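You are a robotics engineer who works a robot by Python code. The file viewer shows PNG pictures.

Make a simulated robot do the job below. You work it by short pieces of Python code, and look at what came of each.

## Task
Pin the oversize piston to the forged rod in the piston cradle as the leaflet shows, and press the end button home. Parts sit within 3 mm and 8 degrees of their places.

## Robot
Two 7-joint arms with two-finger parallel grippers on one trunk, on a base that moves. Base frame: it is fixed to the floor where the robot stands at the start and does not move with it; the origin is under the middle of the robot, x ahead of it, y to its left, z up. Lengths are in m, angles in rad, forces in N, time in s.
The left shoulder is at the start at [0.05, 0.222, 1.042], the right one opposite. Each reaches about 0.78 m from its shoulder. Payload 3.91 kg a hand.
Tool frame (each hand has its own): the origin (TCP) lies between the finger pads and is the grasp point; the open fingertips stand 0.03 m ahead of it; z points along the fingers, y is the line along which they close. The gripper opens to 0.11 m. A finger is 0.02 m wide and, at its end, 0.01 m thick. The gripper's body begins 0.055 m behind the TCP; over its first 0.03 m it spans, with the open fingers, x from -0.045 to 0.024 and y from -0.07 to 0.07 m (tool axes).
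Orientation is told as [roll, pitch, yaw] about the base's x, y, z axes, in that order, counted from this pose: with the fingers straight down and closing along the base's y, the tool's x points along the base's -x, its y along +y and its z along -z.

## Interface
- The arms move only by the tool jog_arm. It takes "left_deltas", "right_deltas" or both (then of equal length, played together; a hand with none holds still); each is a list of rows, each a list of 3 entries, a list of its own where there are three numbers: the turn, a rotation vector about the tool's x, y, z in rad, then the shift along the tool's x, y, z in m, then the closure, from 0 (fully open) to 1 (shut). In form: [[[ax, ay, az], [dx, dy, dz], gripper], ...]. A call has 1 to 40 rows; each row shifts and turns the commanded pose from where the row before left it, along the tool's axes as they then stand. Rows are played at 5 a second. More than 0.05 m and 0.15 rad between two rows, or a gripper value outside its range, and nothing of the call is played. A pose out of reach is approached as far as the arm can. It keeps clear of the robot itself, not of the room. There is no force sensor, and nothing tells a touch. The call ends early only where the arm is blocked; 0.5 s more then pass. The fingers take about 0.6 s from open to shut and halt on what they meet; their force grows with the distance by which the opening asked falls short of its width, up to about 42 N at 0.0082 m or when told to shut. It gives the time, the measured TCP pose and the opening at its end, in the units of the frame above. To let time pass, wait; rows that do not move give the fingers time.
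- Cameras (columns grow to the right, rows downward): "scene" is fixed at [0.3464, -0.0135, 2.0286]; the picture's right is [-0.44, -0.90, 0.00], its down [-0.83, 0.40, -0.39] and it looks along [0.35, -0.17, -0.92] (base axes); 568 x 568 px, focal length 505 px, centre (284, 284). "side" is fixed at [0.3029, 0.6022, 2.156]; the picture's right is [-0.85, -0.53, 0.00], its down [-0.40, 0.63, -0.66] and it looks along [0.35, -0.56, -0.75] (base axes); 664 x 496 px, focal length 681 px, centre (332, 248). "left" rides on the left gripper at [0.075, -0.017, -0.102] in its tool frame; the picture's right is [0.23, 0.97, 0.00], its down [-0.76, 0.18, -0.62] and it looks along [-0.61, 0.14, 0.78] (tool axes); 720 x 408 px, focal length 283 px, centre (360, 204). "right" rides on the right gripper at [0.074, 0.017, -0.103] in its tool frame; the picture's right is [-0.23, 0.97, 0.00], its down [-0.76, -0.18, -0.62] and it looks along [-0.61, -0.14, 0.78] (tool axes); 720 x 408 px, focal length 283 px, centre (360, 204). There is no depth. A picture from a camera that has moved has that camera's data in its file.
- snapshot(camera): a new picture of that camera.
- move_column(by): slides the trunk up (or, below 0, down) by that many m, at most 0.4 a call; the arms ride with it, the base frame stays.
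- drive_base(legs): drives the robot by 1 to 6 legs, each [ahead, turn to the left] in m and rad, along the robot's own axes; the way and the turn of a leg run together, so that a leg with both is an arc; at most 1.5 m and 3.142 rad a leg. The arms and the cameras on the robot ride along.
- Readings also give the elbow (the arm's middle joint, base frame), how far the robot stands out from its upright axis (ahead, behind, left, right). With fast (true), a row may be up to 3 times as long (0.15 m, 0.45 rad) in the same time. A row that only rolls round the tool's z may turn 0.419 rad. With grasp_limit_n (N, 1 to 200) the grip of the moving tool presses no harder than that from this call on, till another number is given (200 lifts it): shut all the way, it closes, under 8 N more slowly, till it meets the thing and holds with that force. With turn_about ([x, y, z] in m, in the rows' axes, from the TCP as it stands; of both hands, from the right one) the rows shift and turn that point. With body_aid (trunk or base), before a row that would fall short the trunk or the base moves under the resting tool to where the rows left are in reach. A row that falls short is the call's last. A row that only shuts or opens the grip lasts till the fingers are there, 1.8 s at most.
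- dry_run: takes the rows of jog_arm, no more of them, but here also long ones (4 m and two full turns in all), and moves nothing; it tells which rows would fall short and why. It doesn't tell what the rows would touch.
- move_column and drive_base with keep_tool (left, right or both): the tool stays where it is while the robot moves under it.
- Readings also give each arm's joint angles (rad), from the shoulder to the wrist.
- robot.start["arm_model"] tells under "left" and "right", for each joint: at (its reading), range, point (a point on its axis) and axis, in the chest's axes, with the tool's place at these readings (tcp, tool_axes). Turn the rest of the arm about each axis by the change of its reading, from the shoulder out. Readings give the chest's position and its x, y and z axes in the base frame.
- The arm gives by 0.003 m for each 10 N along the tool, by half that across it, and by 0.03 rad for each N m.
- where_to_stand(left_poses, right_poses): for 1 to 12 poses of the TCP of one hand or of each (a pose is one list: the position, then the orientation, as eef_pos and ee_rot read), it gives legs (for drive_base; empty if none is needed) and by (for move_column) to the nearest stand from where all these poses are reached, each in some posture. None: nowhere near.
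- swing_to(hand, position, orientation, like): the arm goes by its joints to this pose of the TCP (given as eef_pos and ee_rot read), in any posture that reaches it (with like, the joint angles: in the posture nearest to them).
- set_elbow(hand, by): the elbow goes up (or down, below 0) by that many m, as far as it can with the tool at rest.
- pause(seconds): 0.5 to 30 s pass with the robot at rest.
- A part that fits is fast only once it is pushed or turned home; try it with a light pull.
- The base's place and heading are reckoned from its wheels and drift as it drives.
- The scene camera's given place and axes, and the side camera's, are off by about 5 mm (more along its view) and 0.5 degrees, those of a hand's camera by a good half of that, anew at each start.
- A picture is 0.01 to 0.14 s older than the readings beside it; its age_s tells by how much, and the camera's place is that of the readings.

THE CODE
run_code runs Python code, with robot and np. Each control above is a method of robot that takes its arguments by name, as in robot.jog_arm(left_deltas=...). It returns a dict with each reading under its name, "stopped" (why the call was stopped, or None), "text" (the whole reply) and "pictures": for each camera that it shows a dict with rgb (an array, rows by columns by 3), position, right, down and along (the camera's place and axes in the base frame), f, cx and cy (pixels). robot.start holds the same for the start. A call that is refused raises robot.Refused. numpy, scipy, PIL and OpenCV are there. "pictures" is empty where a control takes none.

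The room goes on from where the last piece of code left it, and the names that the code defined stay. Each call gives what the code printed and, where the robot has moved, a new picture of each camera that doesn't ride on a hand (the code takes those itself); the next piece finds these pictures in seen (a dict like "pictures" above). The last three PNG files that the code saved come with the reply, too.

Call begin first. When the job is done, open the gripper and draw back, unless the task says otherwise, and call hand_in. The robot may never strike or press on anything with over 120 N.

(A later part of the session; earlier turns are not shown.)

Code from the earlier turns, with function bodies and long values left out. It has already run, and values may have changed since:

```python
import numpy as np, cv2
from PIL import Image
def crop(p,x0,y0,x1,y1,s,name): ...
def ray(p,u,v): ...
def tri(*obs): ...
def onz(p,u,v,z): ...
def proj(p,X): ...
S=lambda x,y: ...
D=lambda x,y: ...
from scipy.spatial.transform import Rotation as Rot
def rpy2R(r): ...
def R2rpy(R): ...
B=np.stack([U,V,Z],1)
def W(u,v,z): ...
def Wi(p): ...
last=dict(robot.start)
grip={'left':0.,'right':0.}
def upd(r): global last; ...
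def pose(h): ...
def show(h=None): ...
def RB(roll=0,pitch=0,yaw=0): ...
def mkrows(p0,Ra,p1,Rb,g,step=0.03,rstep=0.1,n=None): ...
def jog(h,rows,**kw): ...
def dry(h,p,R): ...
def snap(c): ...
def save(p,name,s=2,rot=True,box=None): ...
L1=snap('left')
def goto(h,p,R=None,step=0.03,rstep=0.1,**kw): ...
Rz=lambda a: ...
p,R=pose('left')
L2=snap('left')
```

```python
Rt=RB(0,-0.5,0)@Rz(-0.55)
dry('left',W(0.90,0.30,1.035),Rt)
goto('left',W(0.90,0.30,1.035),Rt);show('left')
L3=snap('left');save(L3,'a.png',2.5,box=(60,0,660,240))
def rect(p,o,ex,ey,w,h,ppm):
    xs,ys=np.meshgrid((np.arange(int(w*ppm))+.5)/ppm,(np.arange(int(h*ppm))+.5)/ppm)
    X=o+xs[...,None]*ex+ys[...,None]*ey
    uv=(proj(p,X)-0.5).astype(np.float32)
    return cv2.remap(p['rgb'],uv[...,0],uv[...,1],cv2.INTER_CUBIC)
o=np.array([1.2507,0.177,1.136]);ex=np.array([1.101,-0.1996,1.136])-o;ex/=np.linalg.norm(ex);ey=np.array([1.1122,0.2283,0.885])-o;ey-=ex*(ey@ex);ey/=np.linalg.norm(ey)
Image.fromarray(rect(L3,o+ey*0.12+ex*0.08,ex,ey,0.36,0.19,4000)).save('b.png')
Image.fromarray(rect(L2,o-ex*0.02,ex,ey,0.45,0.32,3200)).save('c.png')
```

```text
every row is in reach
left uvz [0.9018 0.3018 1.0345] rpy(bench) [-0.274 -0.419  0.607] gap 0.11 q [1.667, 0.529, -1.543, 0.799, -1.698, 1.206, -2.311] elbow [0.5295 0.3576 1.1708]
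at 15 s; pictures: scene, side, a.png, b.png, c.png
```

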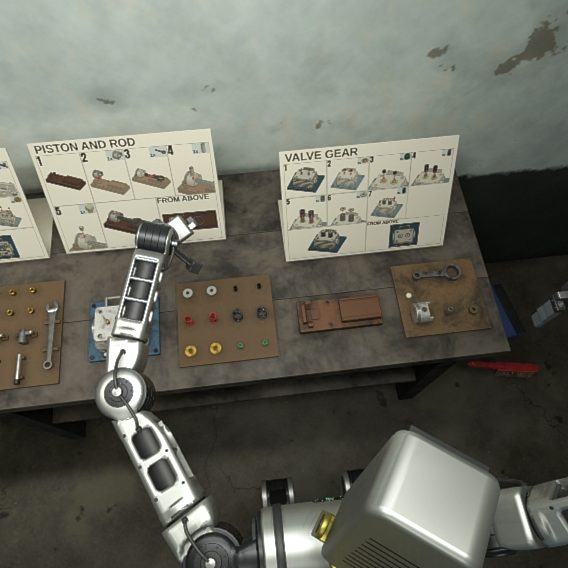

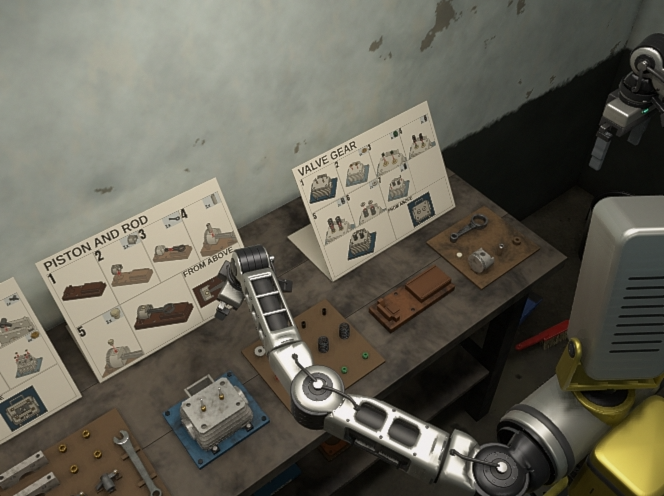

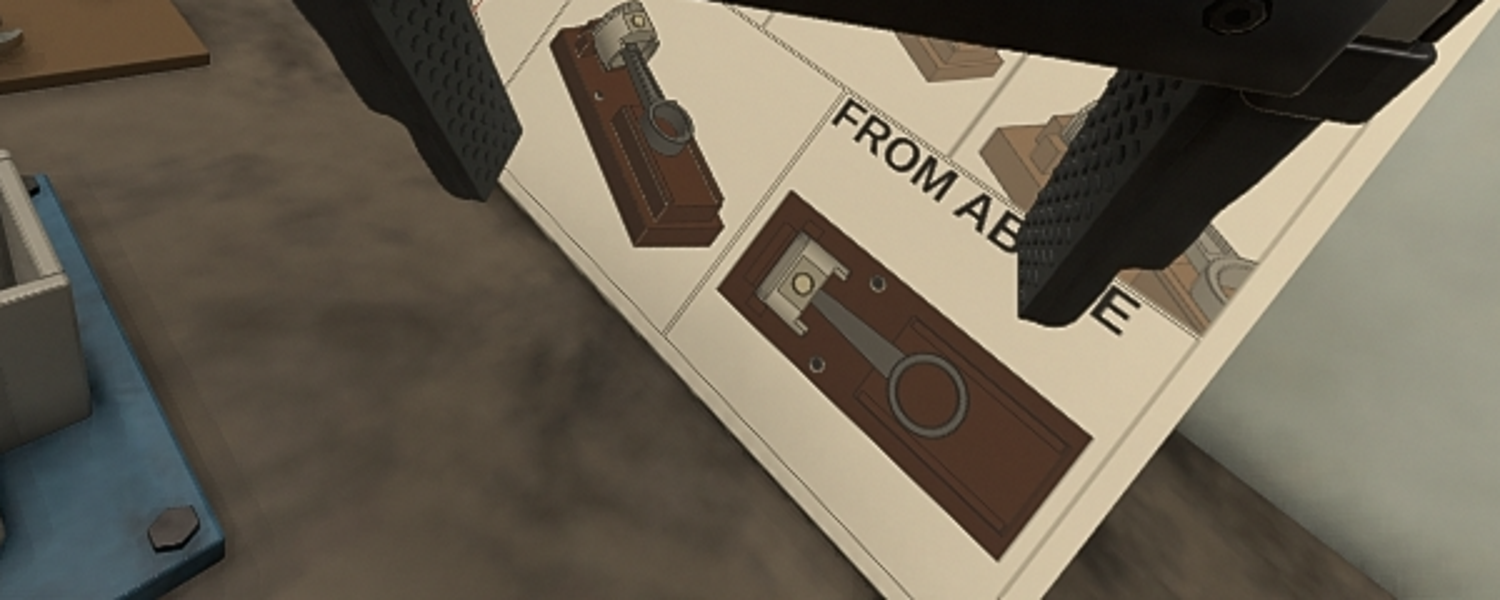

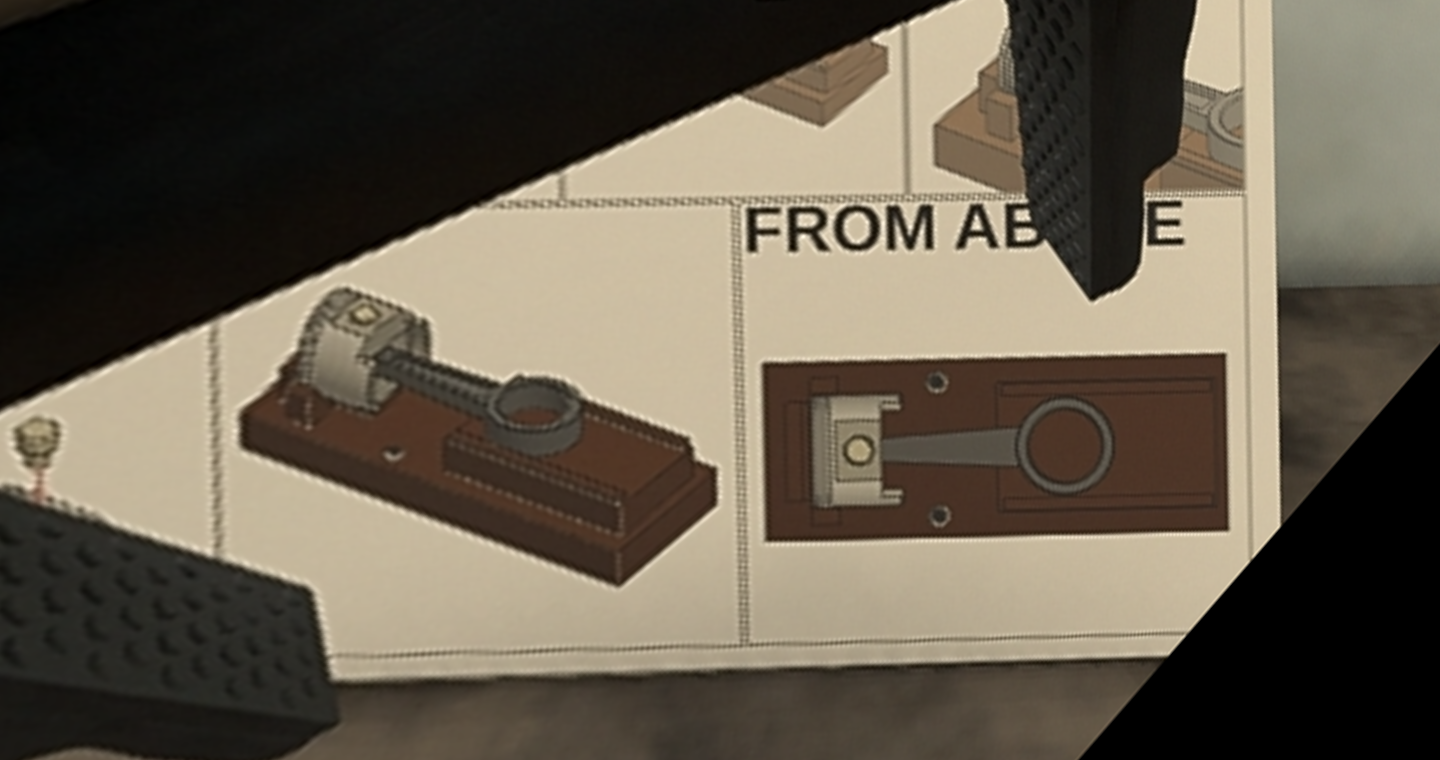

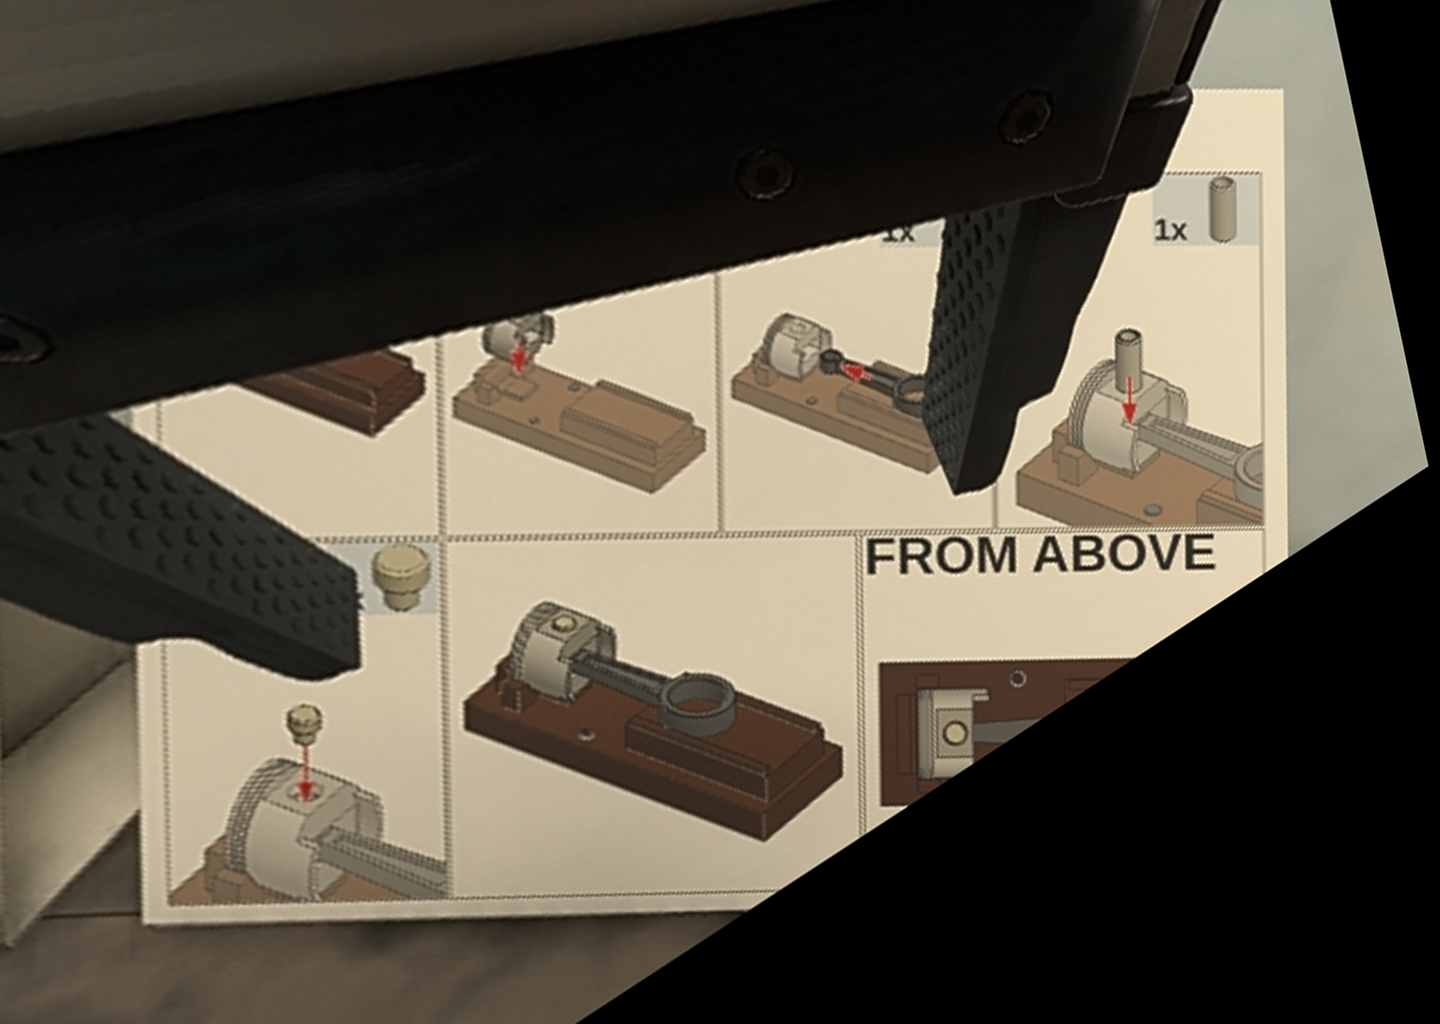

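```python
views={}
def view(h,name=None):
    r=robot.snapshot(camera=h);p=dict(r['pictures'][h])
    src=r if h+'_eef_pos' in r else last
    p['hand']=h;p['tp']=np.array(src[h+'_eef_pos']);p['tR']=rpy2R(src[h+'_ee_rot']);p['q']=np.array(src[h+'_joint angles'])
    if name: views[name]=p
    return p
goto('left',W(0.80,0.25,1.12),RB(0,-0.2,1.0))
dry('left',W(0.72,0.0,1.03),RB(0,0,np.pi/2))
goto('left',W(0.72,0.0,1.10),RB(0,0,np.pi/2))
goto('left',W(0.72,0.0,1.03),RB(0,0,np.pi/2));show('left')
print(robot.snapshot(camera='left')['text'])
p=view('left','c1');save(p,'a.png',2.5,box=(60,0,660,240))
print({k:v for k,v in p.items() if k!='rgb'})
```

```text
every row is in reach
left uvz [0.7195 0.0011 1.0295] rpy(bench) [0.001 0.    1.575] gap 0.11 q [1.74, 0.115, -1.567, 1.162, -1.426, 1.658, -0.52] elbow [0.5576 0.2392 1.1897]
taken
{'position': array([ 0.6681, -0.3228,  1.1318]), 'right': array([-0.993 ,  0.1179, -0.0002]), 'down': array([0.0919, 0.7756, 0.6245]), 'along': array([ 0.0737,  0.6202, -0.781 ]), 'f': 282.8, 'cx': 360.0, 'cy': 204.0, 'age_s': 0.123, 'hand': 'left', 'tp': array([ 0.6762, -0.2457,  1.0295]), 'tR': array([[-0.3389, -0.9408, -0.0009],
       [-0.9408,  0.3389,  0.0003],
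       [-0.    ,  0.001 , -1.    ]]), 'q': array([ 1.74 ,  0.115, -1.567,  1.162, -1.426,  1.658, -0.52 ])}
at 20 s; pictures: scene, side, a.png
```

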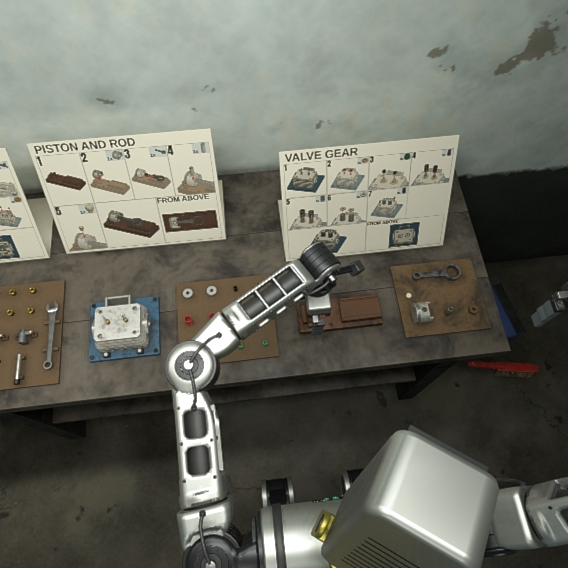

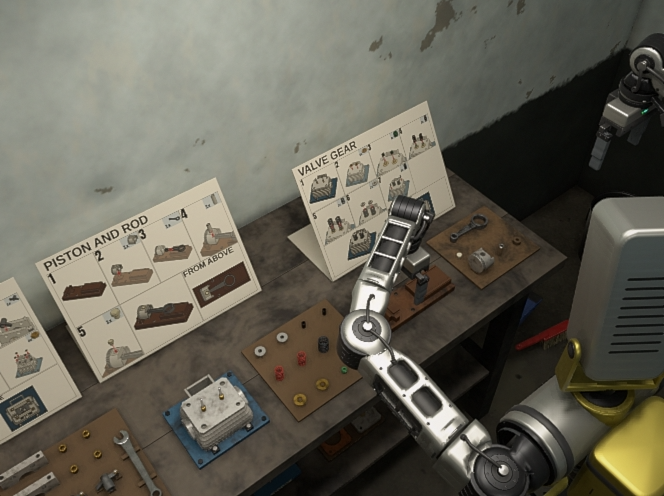

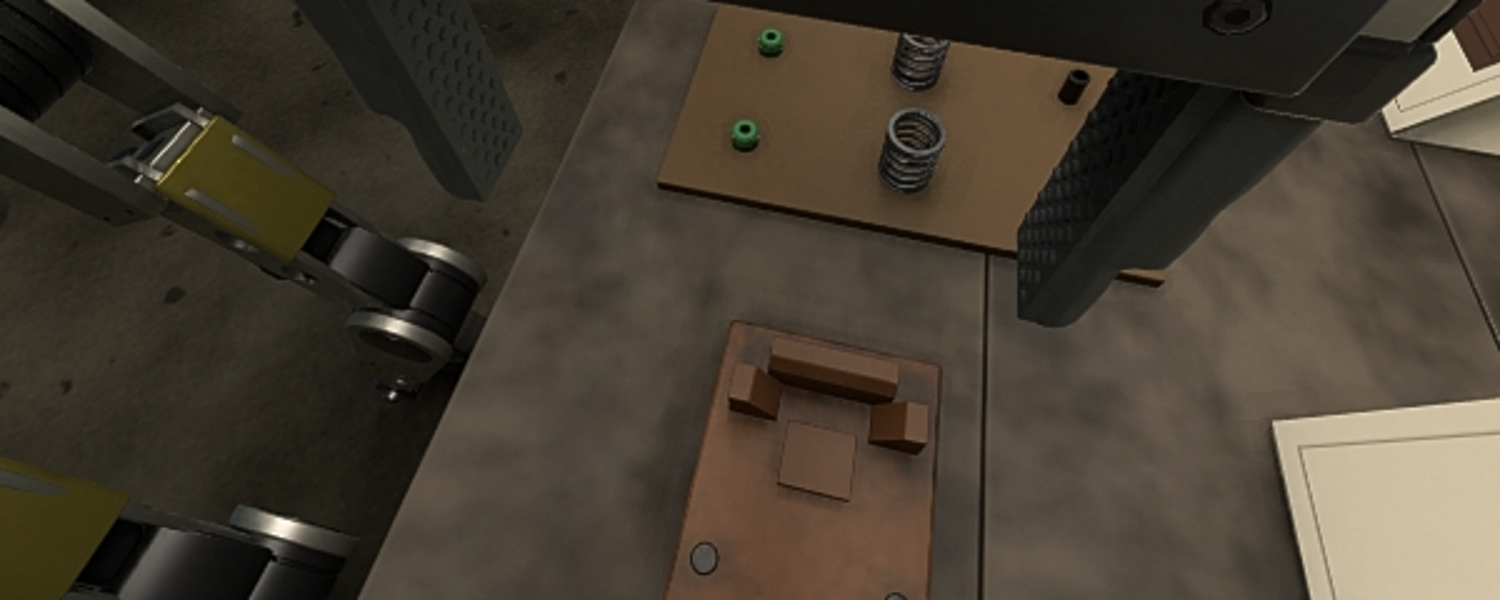

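```python
plan=[('c2',(0.735,0.01,0.99),90),('c3',(0.735,-0.06,0.99),90),('c4',(0.745,0.01,0.99),20),('c5',(0.73,0.0,0.99),140),('c6',(0.725,-0.06,1.0),180),('c7',(0.725,0.0,0.99),200),('c8',(0.735,-0.03,1.0),265)]
ims=[]
for n,t,y in plan:
    goto('left',W(*t),RB(0,0,np.radians(y)),rstep=0.14);robot.pause(seconds=0.5);upd(robot.pause(seconds=0.5))
    p=view('left',n);print(n,Wi(p['tp']),R2rpy(B.T@p['tR']),p['q'])
def sheet(names,fn,box=(160,0,560,220),s=2,cols=2):
    ts=[]
    for n in names:
        p=views[n] if isinstance(n,str) else n
        im=Image.fromarray(p['rgb']).crop(box);im=im.resize((int(im.width*s),int(im.height*s)),Image.BICUBIC).rotate(180);ts.append(im)
    w,h=ts[0].size;o=Image.new('RGB',(w*cols,h*((len(ts)+cols-1)//cols)))
    for i,t in enumerate(ts): o.paste(t,((i%cols)*w,(i//cols)*h))
    o.save(fn)
sheet(['c2','c3','c4','c5'],'a.png');sheet(['c6','c7','c8'],'b.png')
```

```text
c2 [0.7352 0.0099 0.9905] [0.001 0.001 1.563] [ 1.672  0.12  -1.602  1.119 -1.471  1.599 -0.585]
c3 [ 0.7346 -0.0595  0.9899] [-0.001  0.     1.573] [ 1.667 -0.127 -1.6    0.853 -1.471  1.602 -0.593]
c4 [0.7471 0.0089 0.9901] [0.001 0.    0.351] [ 1.655  0.089 -1.58   1.045 -1.499  1.613 -1.84 ]
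c5 [0.7293 0.0002 0.9905] [0.    0.001 2.445] [ 1.681  0.105 -1.634  1.14  -1.45   1.571  0.326]
c6 [ 0.7235 -0.0592  1.0002] [-0.001  0.001  3.139] [ 1.702 -0.094 -1.639  0.944 -1.417  1.583  1.026]
c7 [ 0.7243 -0.0002  0.9901] [ 0.      0.004  -2.7962] [ 1.702  0.108 -1.663  1.162 -1.424  1.55   1.386]
c8 [ 0.7375 -0.0308  0.9999] [-0.001  0.004 -1.658] [ 1.726 -0.03  -1.693  0.963 -1.37   1.56   2.459]
at 39 s; pictures: scene, side, a.png, b.png
```

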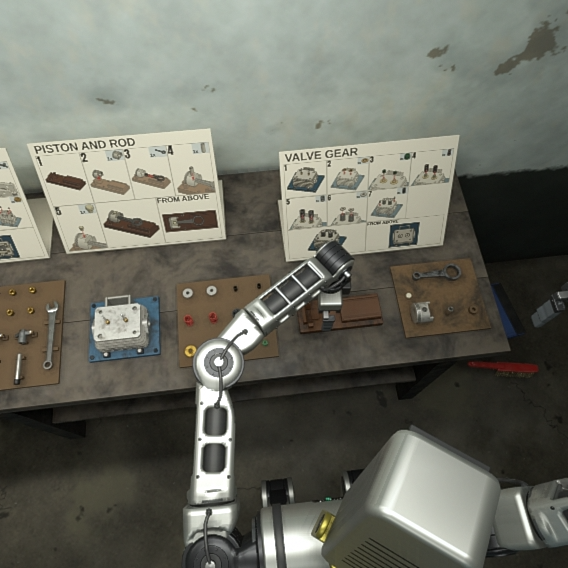

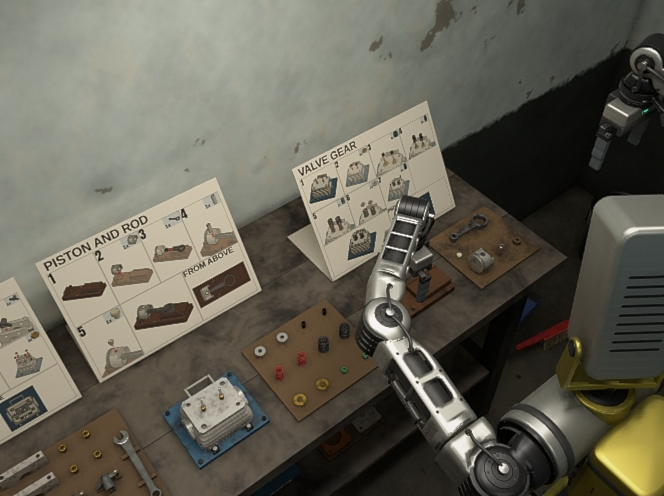

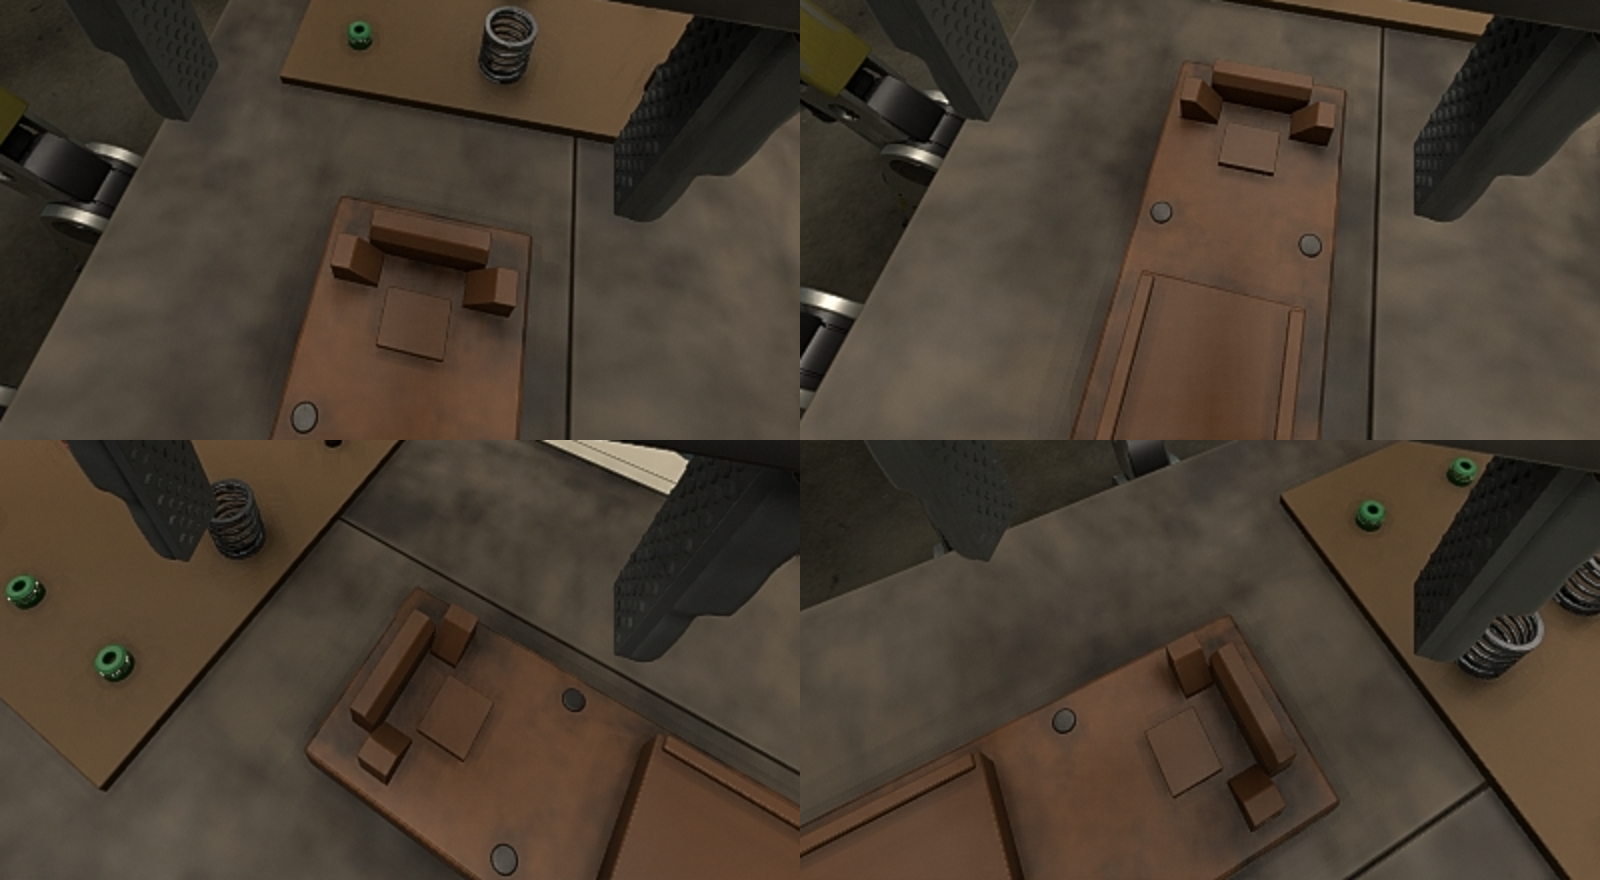

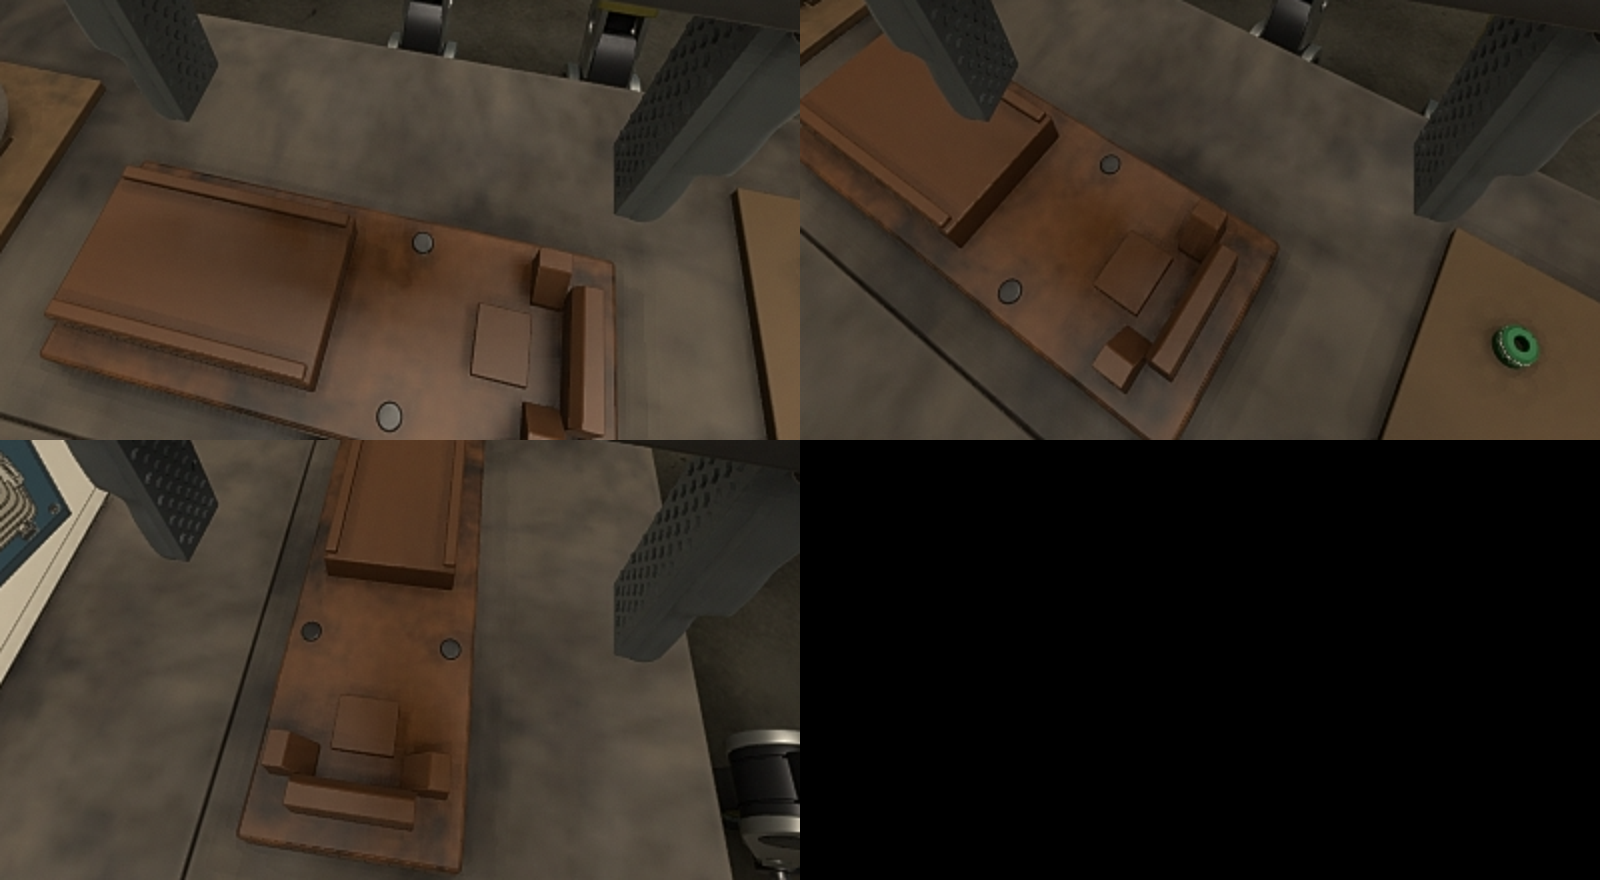

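```python
from scipy.optimize import least_squares
def T(x,y): return (560-(x%800)/2,220-(y%440)/2)
obs={
'c2':dict(sN=(304,417),pwN=(387,287),pwF=(451,298),prN=(377,345),prF=(443,358),woN=(373,209),woF=(491,232),wiN=(370,224),wiF=(489,248),plN=(342,197),plF=(532,236),g=(359,30)),
'c3':dict(sN=(1161,212),sF=(1310,245),pwN=(1227,123),pwF=(1280,133),prN=(1219,162),prF=(1274,173),woN=(1216,60),woF=(1312,77),wiN=(1213,70),wiF=(1311,87),plN=(1184,61),plF=(1346,90),tN=(1143,270),tF=(1306,308)),
'c4':dict(sN=(504,859),sF=(573,699),pwN=(417,729),pwF=(450,674),prN=(463,758),prF=(494,700),woN=(351,716),woF=(418,608),wiN=(367,726),wiF=(434,617),plN=(306,749),plF=(418,587),tF=(658,733),g=(114,656)),
'c5':dict(sN=(1064,720),pwN=(1195,707),pwF=(1222,768),prN=(1145,731),prF=(1175,796),woN=(1229,642),woF=(1295,760),wiN=(1210,652),wiF=(1276,771),plN=(1228,615),plF=(1339,801),tN=(981,752),g=(1372,510)),
'c6':dict(sN=(423,242),sF=(389,416),pwN=(532,312),pwF=(526,386),prN=(479,303),prF=(471,374),woN=(603,289),woF=(604,434),wiN=(582,286),wiF=(582,429),plN=(614,262),tN=(355,218),tF=(311,385)),
'c7':dict(sN=(1110,164),sF=(1010,291),pwN=(1173,257),pwF=(1138,315),prN=(1129,231),prF=(1094,286),woN=(1238,255),woF=(1171,377),wiN=(1222,245),wiF=(1152,365),plN=(1278,244),tN=(1049,118),tF=(953,235),g=(1522,344)),
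'c8':dict(sN=(450,649),sF=(311,631),pwN=(395,757),pwF=(332,749),prN=(399,702),prF=(339,695),woN=(413,829),woF=(284,808),wiN=(414,812),wiF=(286,791),plN=(461,872),plF=(238,835),tN=(454,573),tF=(326,558)),
}
obs={k:{n:T(*xy) for n,xy in v.items()} for k,v in obs.items()}
def camRM(p): return np.stack([p['right'],p['down'],p['along']],1)
def orth(M):
    u,s,vt=np.linalg.svd(M);return u@vt
mount0={}
def getmount(h):
    vs=[p for p in views.values() if p['hand']==h]
    t=np.mean([p['tR'].T@(p['position']-p['tp']) for p in vs],0);M=orth(np.mean([p['tR'].T@camRM(p) for p in vs],0))
    print('spread',np.std([p['tR'].T@(p['position']-p['tp']) for p in vs],0))
    mount0[h]=(t,M)
getmount('left');print(mount0)
cal={'left':np.zeros(6),'right':np.zeros(6)}
def cam(p,c=None,d=None):
    # calibrated camera in bench coordinates
    h=p['hand'];c=cal[h] if c is None else c
    t,M=mount0[h]
    Rc=orth(camRM(p));Rt=Rc@M.T;tp=p['position']-Rt@t
    Rt=B.T@Rt;tp=Wi(tp)
    if d is None: d=p.get('d')
    if d is not None: tp=tp+d[:3];Rt=Rot.from_rotvec(d[3:]).as_matrix()@Rt
    Rc=Rt@M@Rot.from_rotvec(c[3:]).as_matrix()
    return dict(rgb=p['rgb'],position=tp+Rt@(t+c[:3]),right=Rc[:,0],down=Rc[:,1],along=Rc[:,2],f=p['f'],cx=p['cx'],cy=p['cy'],tp=tp,tR=Rt)
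def bundle(obs,sp=0.0005,sr=0.0015,spx=0.5,hands=('left',)):
    names=sorted({n for v in obs.values() for n in v});vs=list(obs)
    X0=np.array([tri(*[(cam(views[k]),*obs[k][n]) for k in vs if n in obs[k]])[0] for n in names])
    def unpack(x): return x[:12].reshape(2,6),x[12:12+6*len(vs)].reshape(-1,6),x[12+6*len(vs):].reshape(-1,3)
    def res(x):
        c,d,X=unpack(x);r=[]
        for i,k in enumerate(vs):
            p=views[k];cm=cam(p,c[0 if p['hand']=='left' else 1],d[i])
            idx=[names.index(n) for n in obs[k]]
            r.append(((proj(cm,X[idx])-np.array(list(obs[k].values())))/spx).ravel())
        r+= [(d[:,:3]/sp).ravel(),(d[:,3:]/sr).ravel(),(c[:,:3]/0.003).ravel(),(c[:,3:]/0.005).ravel()]
        return np.concatenate(r)
    s=least_squares(res,np.concatenate([np.zeros(12+6*len(vs)),X0.ravel()]),loss='soft_l1',x_scale=0.001)
    c,d,X=unpack(s.x);n=2*sum(len(v) for v in obs.values())
    print('rms px',np.sqrt(np.mean(s.fun[:n]**2))*spx,'max',np.abs(s.fun[:n]).max()*spx)
    cov=np.linalg.inv(s.jac.T@s.jac);print('cal',c*1000,'\nsd',np.sqrt(np.diag(cov))[:12]*1000)
    return c,dict(zip(vs,d)),dict(zip(names,X))
c,d,PT=bundle(obs)
for k in d: print(k,d[k]*1000)
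for k in PT: print(k,PT[k])
```

```text
spread [0.001  0.0007 0.0007]
{'left': (array([ 0.0753, -0.0173, -0.1011]), array([[ 0.2272, -0.7605, -0.6083],
       [ 0.9739,  0.1776,  0.1416],
       [ 0.0004, -0.6246,  0.781 ]]))}
rms px 0.8476800767944722 max 4.339399227419079
cal [[-5.8115 -0.9047  0.0125  4.9656  3.5029  9.1672]
 [ 0.      0.      0.     -0.      0.     -0.    ]] 
sd [1.1656 0.8934 2.9996 4.4797 4.9032 6.706  3.     3.     3.     5.
 5.     5.    ]
c2 [ 0.6867 -1.2698 -0.1714 -0.0813 -0.0984 -0.6291]
c3 [ 0.5583 -0.0949 -0.0684 -0.0123 -0.4602 -0.1659]
c4 [-0.228   0.197   0.3858 -0.2766  0.2219  1.2596]
c5 [-0.3459  0.4297  1.397  -0.0107  0.1741 -0.2607]
c6 [-0.5673 -0.1501 -0.1507 -0.3542  0.5599 -0.3007]
c7 [-0.4171 -0.1882 -0.191  -0.3487  0.0788 -0.2254]
c8 [ 0.7196  0.5471 -0.25    1.1016 -0.4443  0.4484]
g [0.6926 0.1129 0.8651]
plF [0.7861 0.0248 0.8664]
plN [0.7082 0.0246 0.8661]
prF [ 0.7595 -0.0252  0.8706]
prN [ 0.7361 -0.0259  0.871 ]
pwF [ 0.7589 -0.0062  0.87  ]
pwN [ 0.7353 -0.0065  0.8701]
sF [ 0.7775 -0.0508  0.868 ]
sN [ 0.7176 -0.051   0.8681]
tF [ 0.776  -0.0775  0.8834]
tN [ 0.7196 -0.078   0.8844]
wiF [0.7693 0.0096 0.8847]
wiN [0.7255 0.0089 0.884 ]
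woF [0.769  0.0162 0.8841]
woN [0.7251 0.0157 0.8839]
at 39 s; pictures: none, as the robot has not moved
```

```python
cal['left']=c[0]
for k in obs:
    cm=cam(views[k],c[0],d[k])
    print(k,{n:tuple(np.round(proj(cm,PT[n])-obs[k][n],1).tolist()) for n in obs[k] if np.abs(proj(cm,PT[n])-obs[k][n]).max()>0.9})
for i in range(3):
    r=upd(robot.pause(seconds=0.5));s=robot.snapshot(camera='left');p=s['pictures']['left']
    print(r['left_eef_pos'],r['left_ee_rot'],r['left_joint angles'],r['chest position'],r['robot x, y, heading'],p['position'],p['along'])
print(s.keys())
for k,p in views.items(): print(k,p['tR'].T@(p['position']-p['tp']),Rot.from_matrix(mount0['left'][1].T@p['tR'].T@orth(camRM(p))).as_rotvec())
```

```text
c2 {'pwF': (0.0, -1.1), 'wiN': (-0.1, -1.4), 'wiF': (-0.1, -1.0)}
c3 {'wiN': (0.3, -1.3)}
c4 {'sF': (-1.1, -0.0), 'prN': (-1.4, -0.1), 'woN': (0.7, 3.8), 'woF': (1.7, -0.7), 'wiN': (0.5, 3.9), 'wiF': (2.3, 0.1)}
c5 {'pwN': (1.9, 0.5), 'prN': (0.2, -0.9), 'woN': (-0.9, -0.3), 'woF': (-0.4, 2.8), 'wiN': (-2.8, 0.2), 'wiF': (-1.8, 3.1), 'plF': (1.0, -0.3)}
c6 {}
c7 {'tN': (-0.9, -0.3), 'tF': (2.3, -0.0)}
c8 {'wiN': (-0.7, 4.3), 'wiF': (-0.4, 2.9), 'tF': (0.9, -0.7)}
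[0.6822, -0.2818, 0.9999] [-0.001, 0.004, -2.008] [1.726, -0.03, -1.693, 0.963, -1.37, 1.56, 2.459] [0.2031, -0.0749, 1.1447] [0.2042, -0.0748, -0.347] [ 0.6969 -0.2082  1.1006] [-0.13   -0.6065 -0.7843]
[0.6822, -0.2818, 0.9999] [-0.001, 0.004, -2.008] [1.726, -0.03, -1.693, 0.963, -1.37, 1.56, 2.459] [0.2031, -0.0749, 1.1447] [0.2042, -0.0748, -0.347] [ 0.6969 -0.2082  1.1006] [-0.13   -0.6065 -0.7844]
[0.6822, -0.2819, 0.9999] [-0.001, 0.004, -2.008] [1.726, -0.03, -1.693, 0.963, -1.37, 1.56, 2.459] [0.2031, -0.0749, 1.1447] [0.2042, -0.0748, -0.347] [ 0.6969 -0.2082  1.1006] [-0.13   -0.6064 -0.7844]
dict_keys(['stopped', 'text', 'taken', 'pictures'])
c1 [ 0.0753 -0.0184 -0.1023] [ 0.0003 -0.0015  0.0007]
c2 [ 0.074  -0.0174 -0.1014] [-0.0001 -0.     -0.0011]
c3 [ 0.0754 -0.0174 -0.1011] [0.0001 0.0016 0.001 ]
c4 [ 0.0767 -0.0177 -0.1007] [-0.0014  0.001   0.0008]
c5 [ 0.0756 -0.0165 -0.1001] [ 0.0002 -0.0011 -0.0003]
c6 [ 0.076  -0.0172 -0.1016] [0.0001 0.001  0.001 ]
c7 [ 0.0759 -0.0159 -0.101 ] [-0.0004  0.0007 -0.001 ]
c8 [ 0.0733 -0.0179 -0.1004] [ 0.0014 -0.0017 -0.001 ]
at 41 s; pictures: scene, side
```

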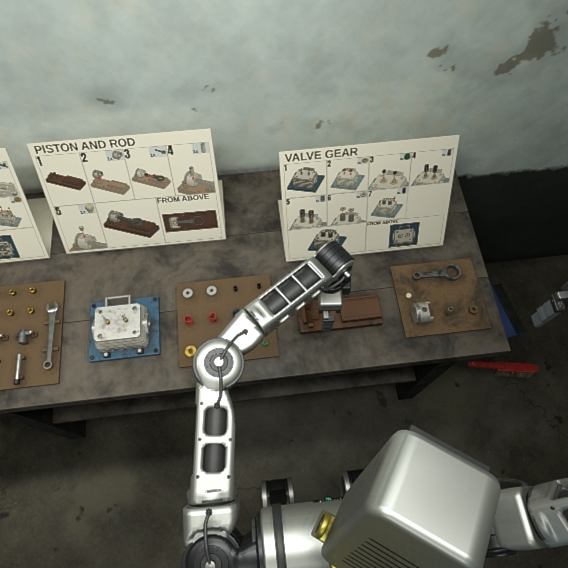

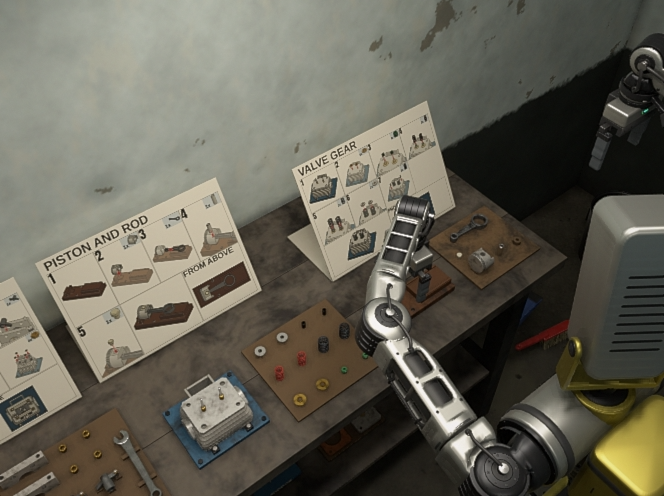

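```python
def yawto(h,dyaw):
    n=int(np.ceil(abs(dyaw)/0.3));return jog(h,[[[0,0,-dyaw/n],[0,0,0],grip[h]]]*n)
goto('left',W(0.70,0.05,1.06));yawto('left',-np.radians(175))
goto('left',W(0.66,0.22,1.10),RB(0,0,np.pi/2))
yawto('right',-np.pi/2);show('right')
dry('right',W(0.72,-0.27,1.05),RB(0,0,-np.pi/2))
goto('right',W(0.72,-0.27,1.05),RB(0,0,-np.pi/2));show()
p=view('right','m0');save(p,'a.png',2.5,box=(60,0,660,240))
```

```text
right uvz [ 0.5543 -0.3829  1.3093] rpy(bench) [-0.005  0.003 -1.562] gap 0.1102 q [-0.009, 2.491, 0.298, 1.333, -0.668, 1.936, -1.48] elbow [ 0.2907 -0.3942  1.3833]
every row is in reach
left uvz [0.6588 0.2195 1.0994] rpy(bench) [-0.001  0.     1.574] gap 0.11 q [1.874, 0.812, -1.497, 1.684, -1.323, 1.834, -0.66] elbow [0.4726 0.4271 1.2095]
right uvz [ 0.7197 -0.2705  1.0503] rpy(bench) [ 0.002 -0.004 -1.567] gap 0.1102 q [-0.841, 2.496, 0.719, 1.454, -0.958, 1.337, -1.082] elbow [ 0.4621 -0.3878  1.2946]
at 50 s; pictures: scene, side, a.png
```

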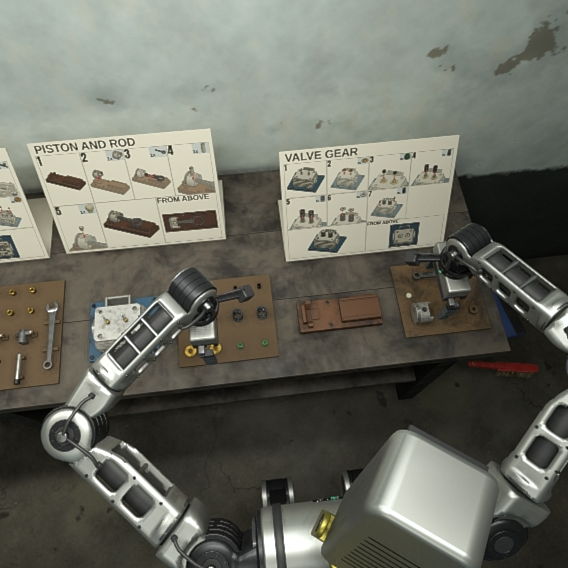

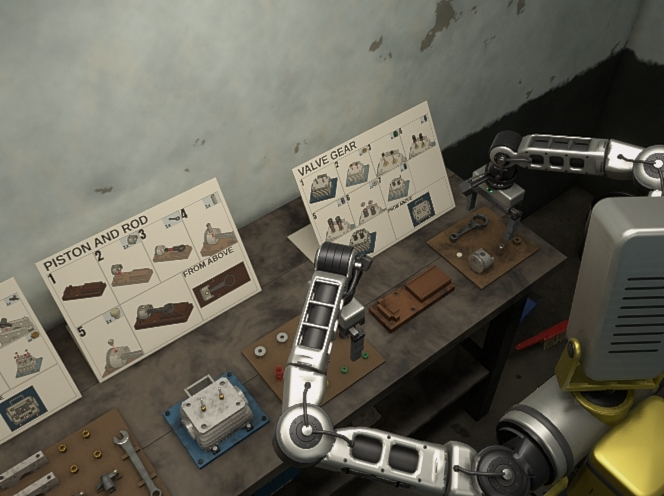

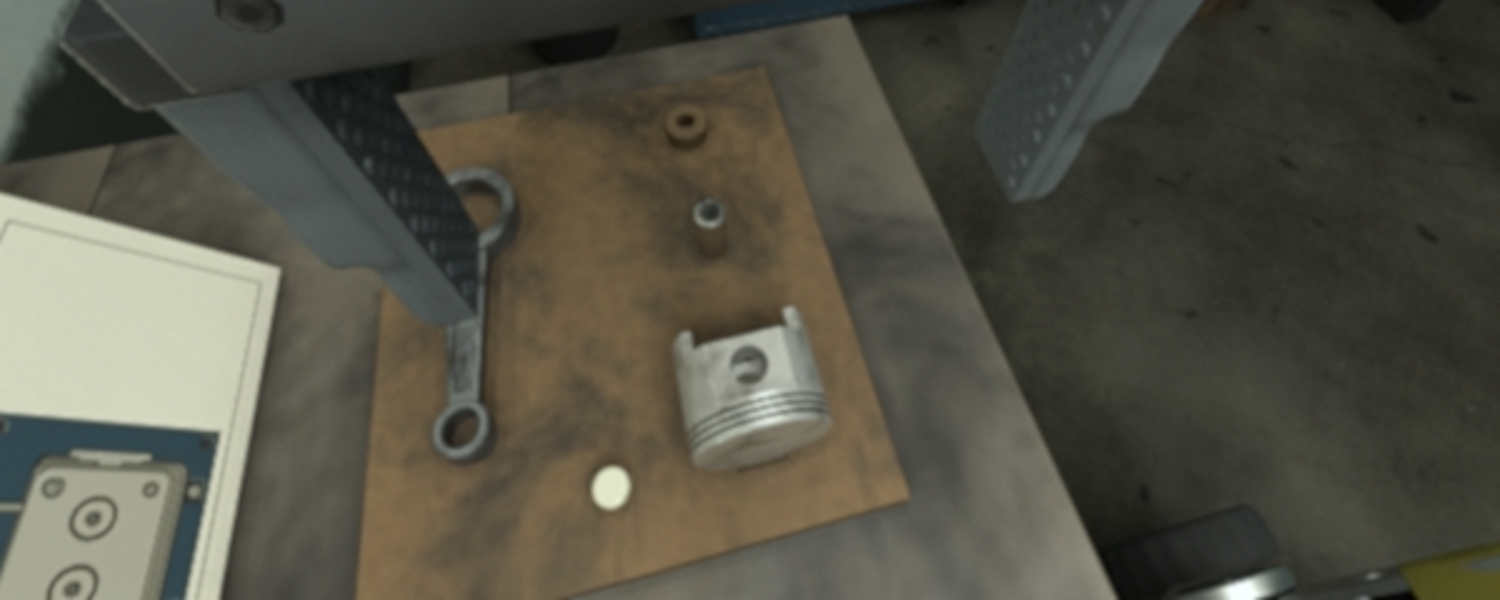

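```python
def settle(): upd(robot.pause(seconds=0.5))
plan=[('m1',(0.73,-0.28,0.98),-90),('m2',(0.79,-0.31,0.98),-90),('m3',(0.72,-0.28,0.98),-140),('m4',(0.70,-0.28,0.98),-190),('m5',(0.77,-0.28,0.98),-230),('m6',(0.72,-0.24,0.98),-270),('m7',(0.78,-0.27,0.98),-270)]
for n,t,y in plan:
    goto('right',W(*t),RB(0,0,np.radians(y)),rstep=0.14);settle()
    p=view('right',n);print(n,Wi(p['tp']),R2rpy(B.T@p['tR']),p['q'])
sheet(['m1','m2','m3','m4'],'a.png');sheet(['m5','m6','m7'],'b.png')
```

```text
m1 [ 0.7307 -0.2812  0.9815] [ 0.006 -0.003 -1.575] [-0.981  2.487  0.696  1.443 -1.023  1.199 -1.08 ]
OFF right [-0.0049  0.003  -0.0005] 0.002 ['right hand out of reach, approached as far as the arm can: row 3 (row 3: joint 1, 2 at its end (1 is at the shoulder); short by 0.007 m and 0.0 rad)']
m2 [ 0.7851 -0.3073  0.9794] [ 0.001  0.    -1.569] [-1.157  2.567  0.792  1.068 -0.99   1.304 -1.29 ]
m3 [ 0.7193 -0.2801  0.9792] [-0.001  0.003 -2.449] [-0.915  2.501  0.602  1.506 -0.965  1.143 -0.215]
m4 [ 0.6998 -0.2802  0.98  ] [-0.003 -0.004  2.969] [-0.867  2.466  0.581  1.597 -0.988  1.129  0.691]
m5 [ 0.7691 -0.2817  0.9807] [0.003 0.003 2.269] [-1.103  2.566  0.784  1.201 -1.002  1.276  1.262]
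m6 [ 0.7217 -0.2392  0.9793] [-0.006 -0.003  1.57 ] [-0.962  2.559  0.689  1.518 -0.993  1.145  2.161]
OFF right [-0.0077  0.003   0.0003] 0.005 ['right hand out of reach, approached as far as the arm can: row 3 (row 3: joint 1, 2 at its end (1 is at the shoulder); short by 0.008 m and 0.0 rad)']
m7 [ 0.772  -0.2668  0.9806] [0.003 0.002 1.572] [-1.164  2.562  0.894  1.196 -1.079  1.314  2.011]
at 64 s; pictures: scene, side, a.png, b.png
```

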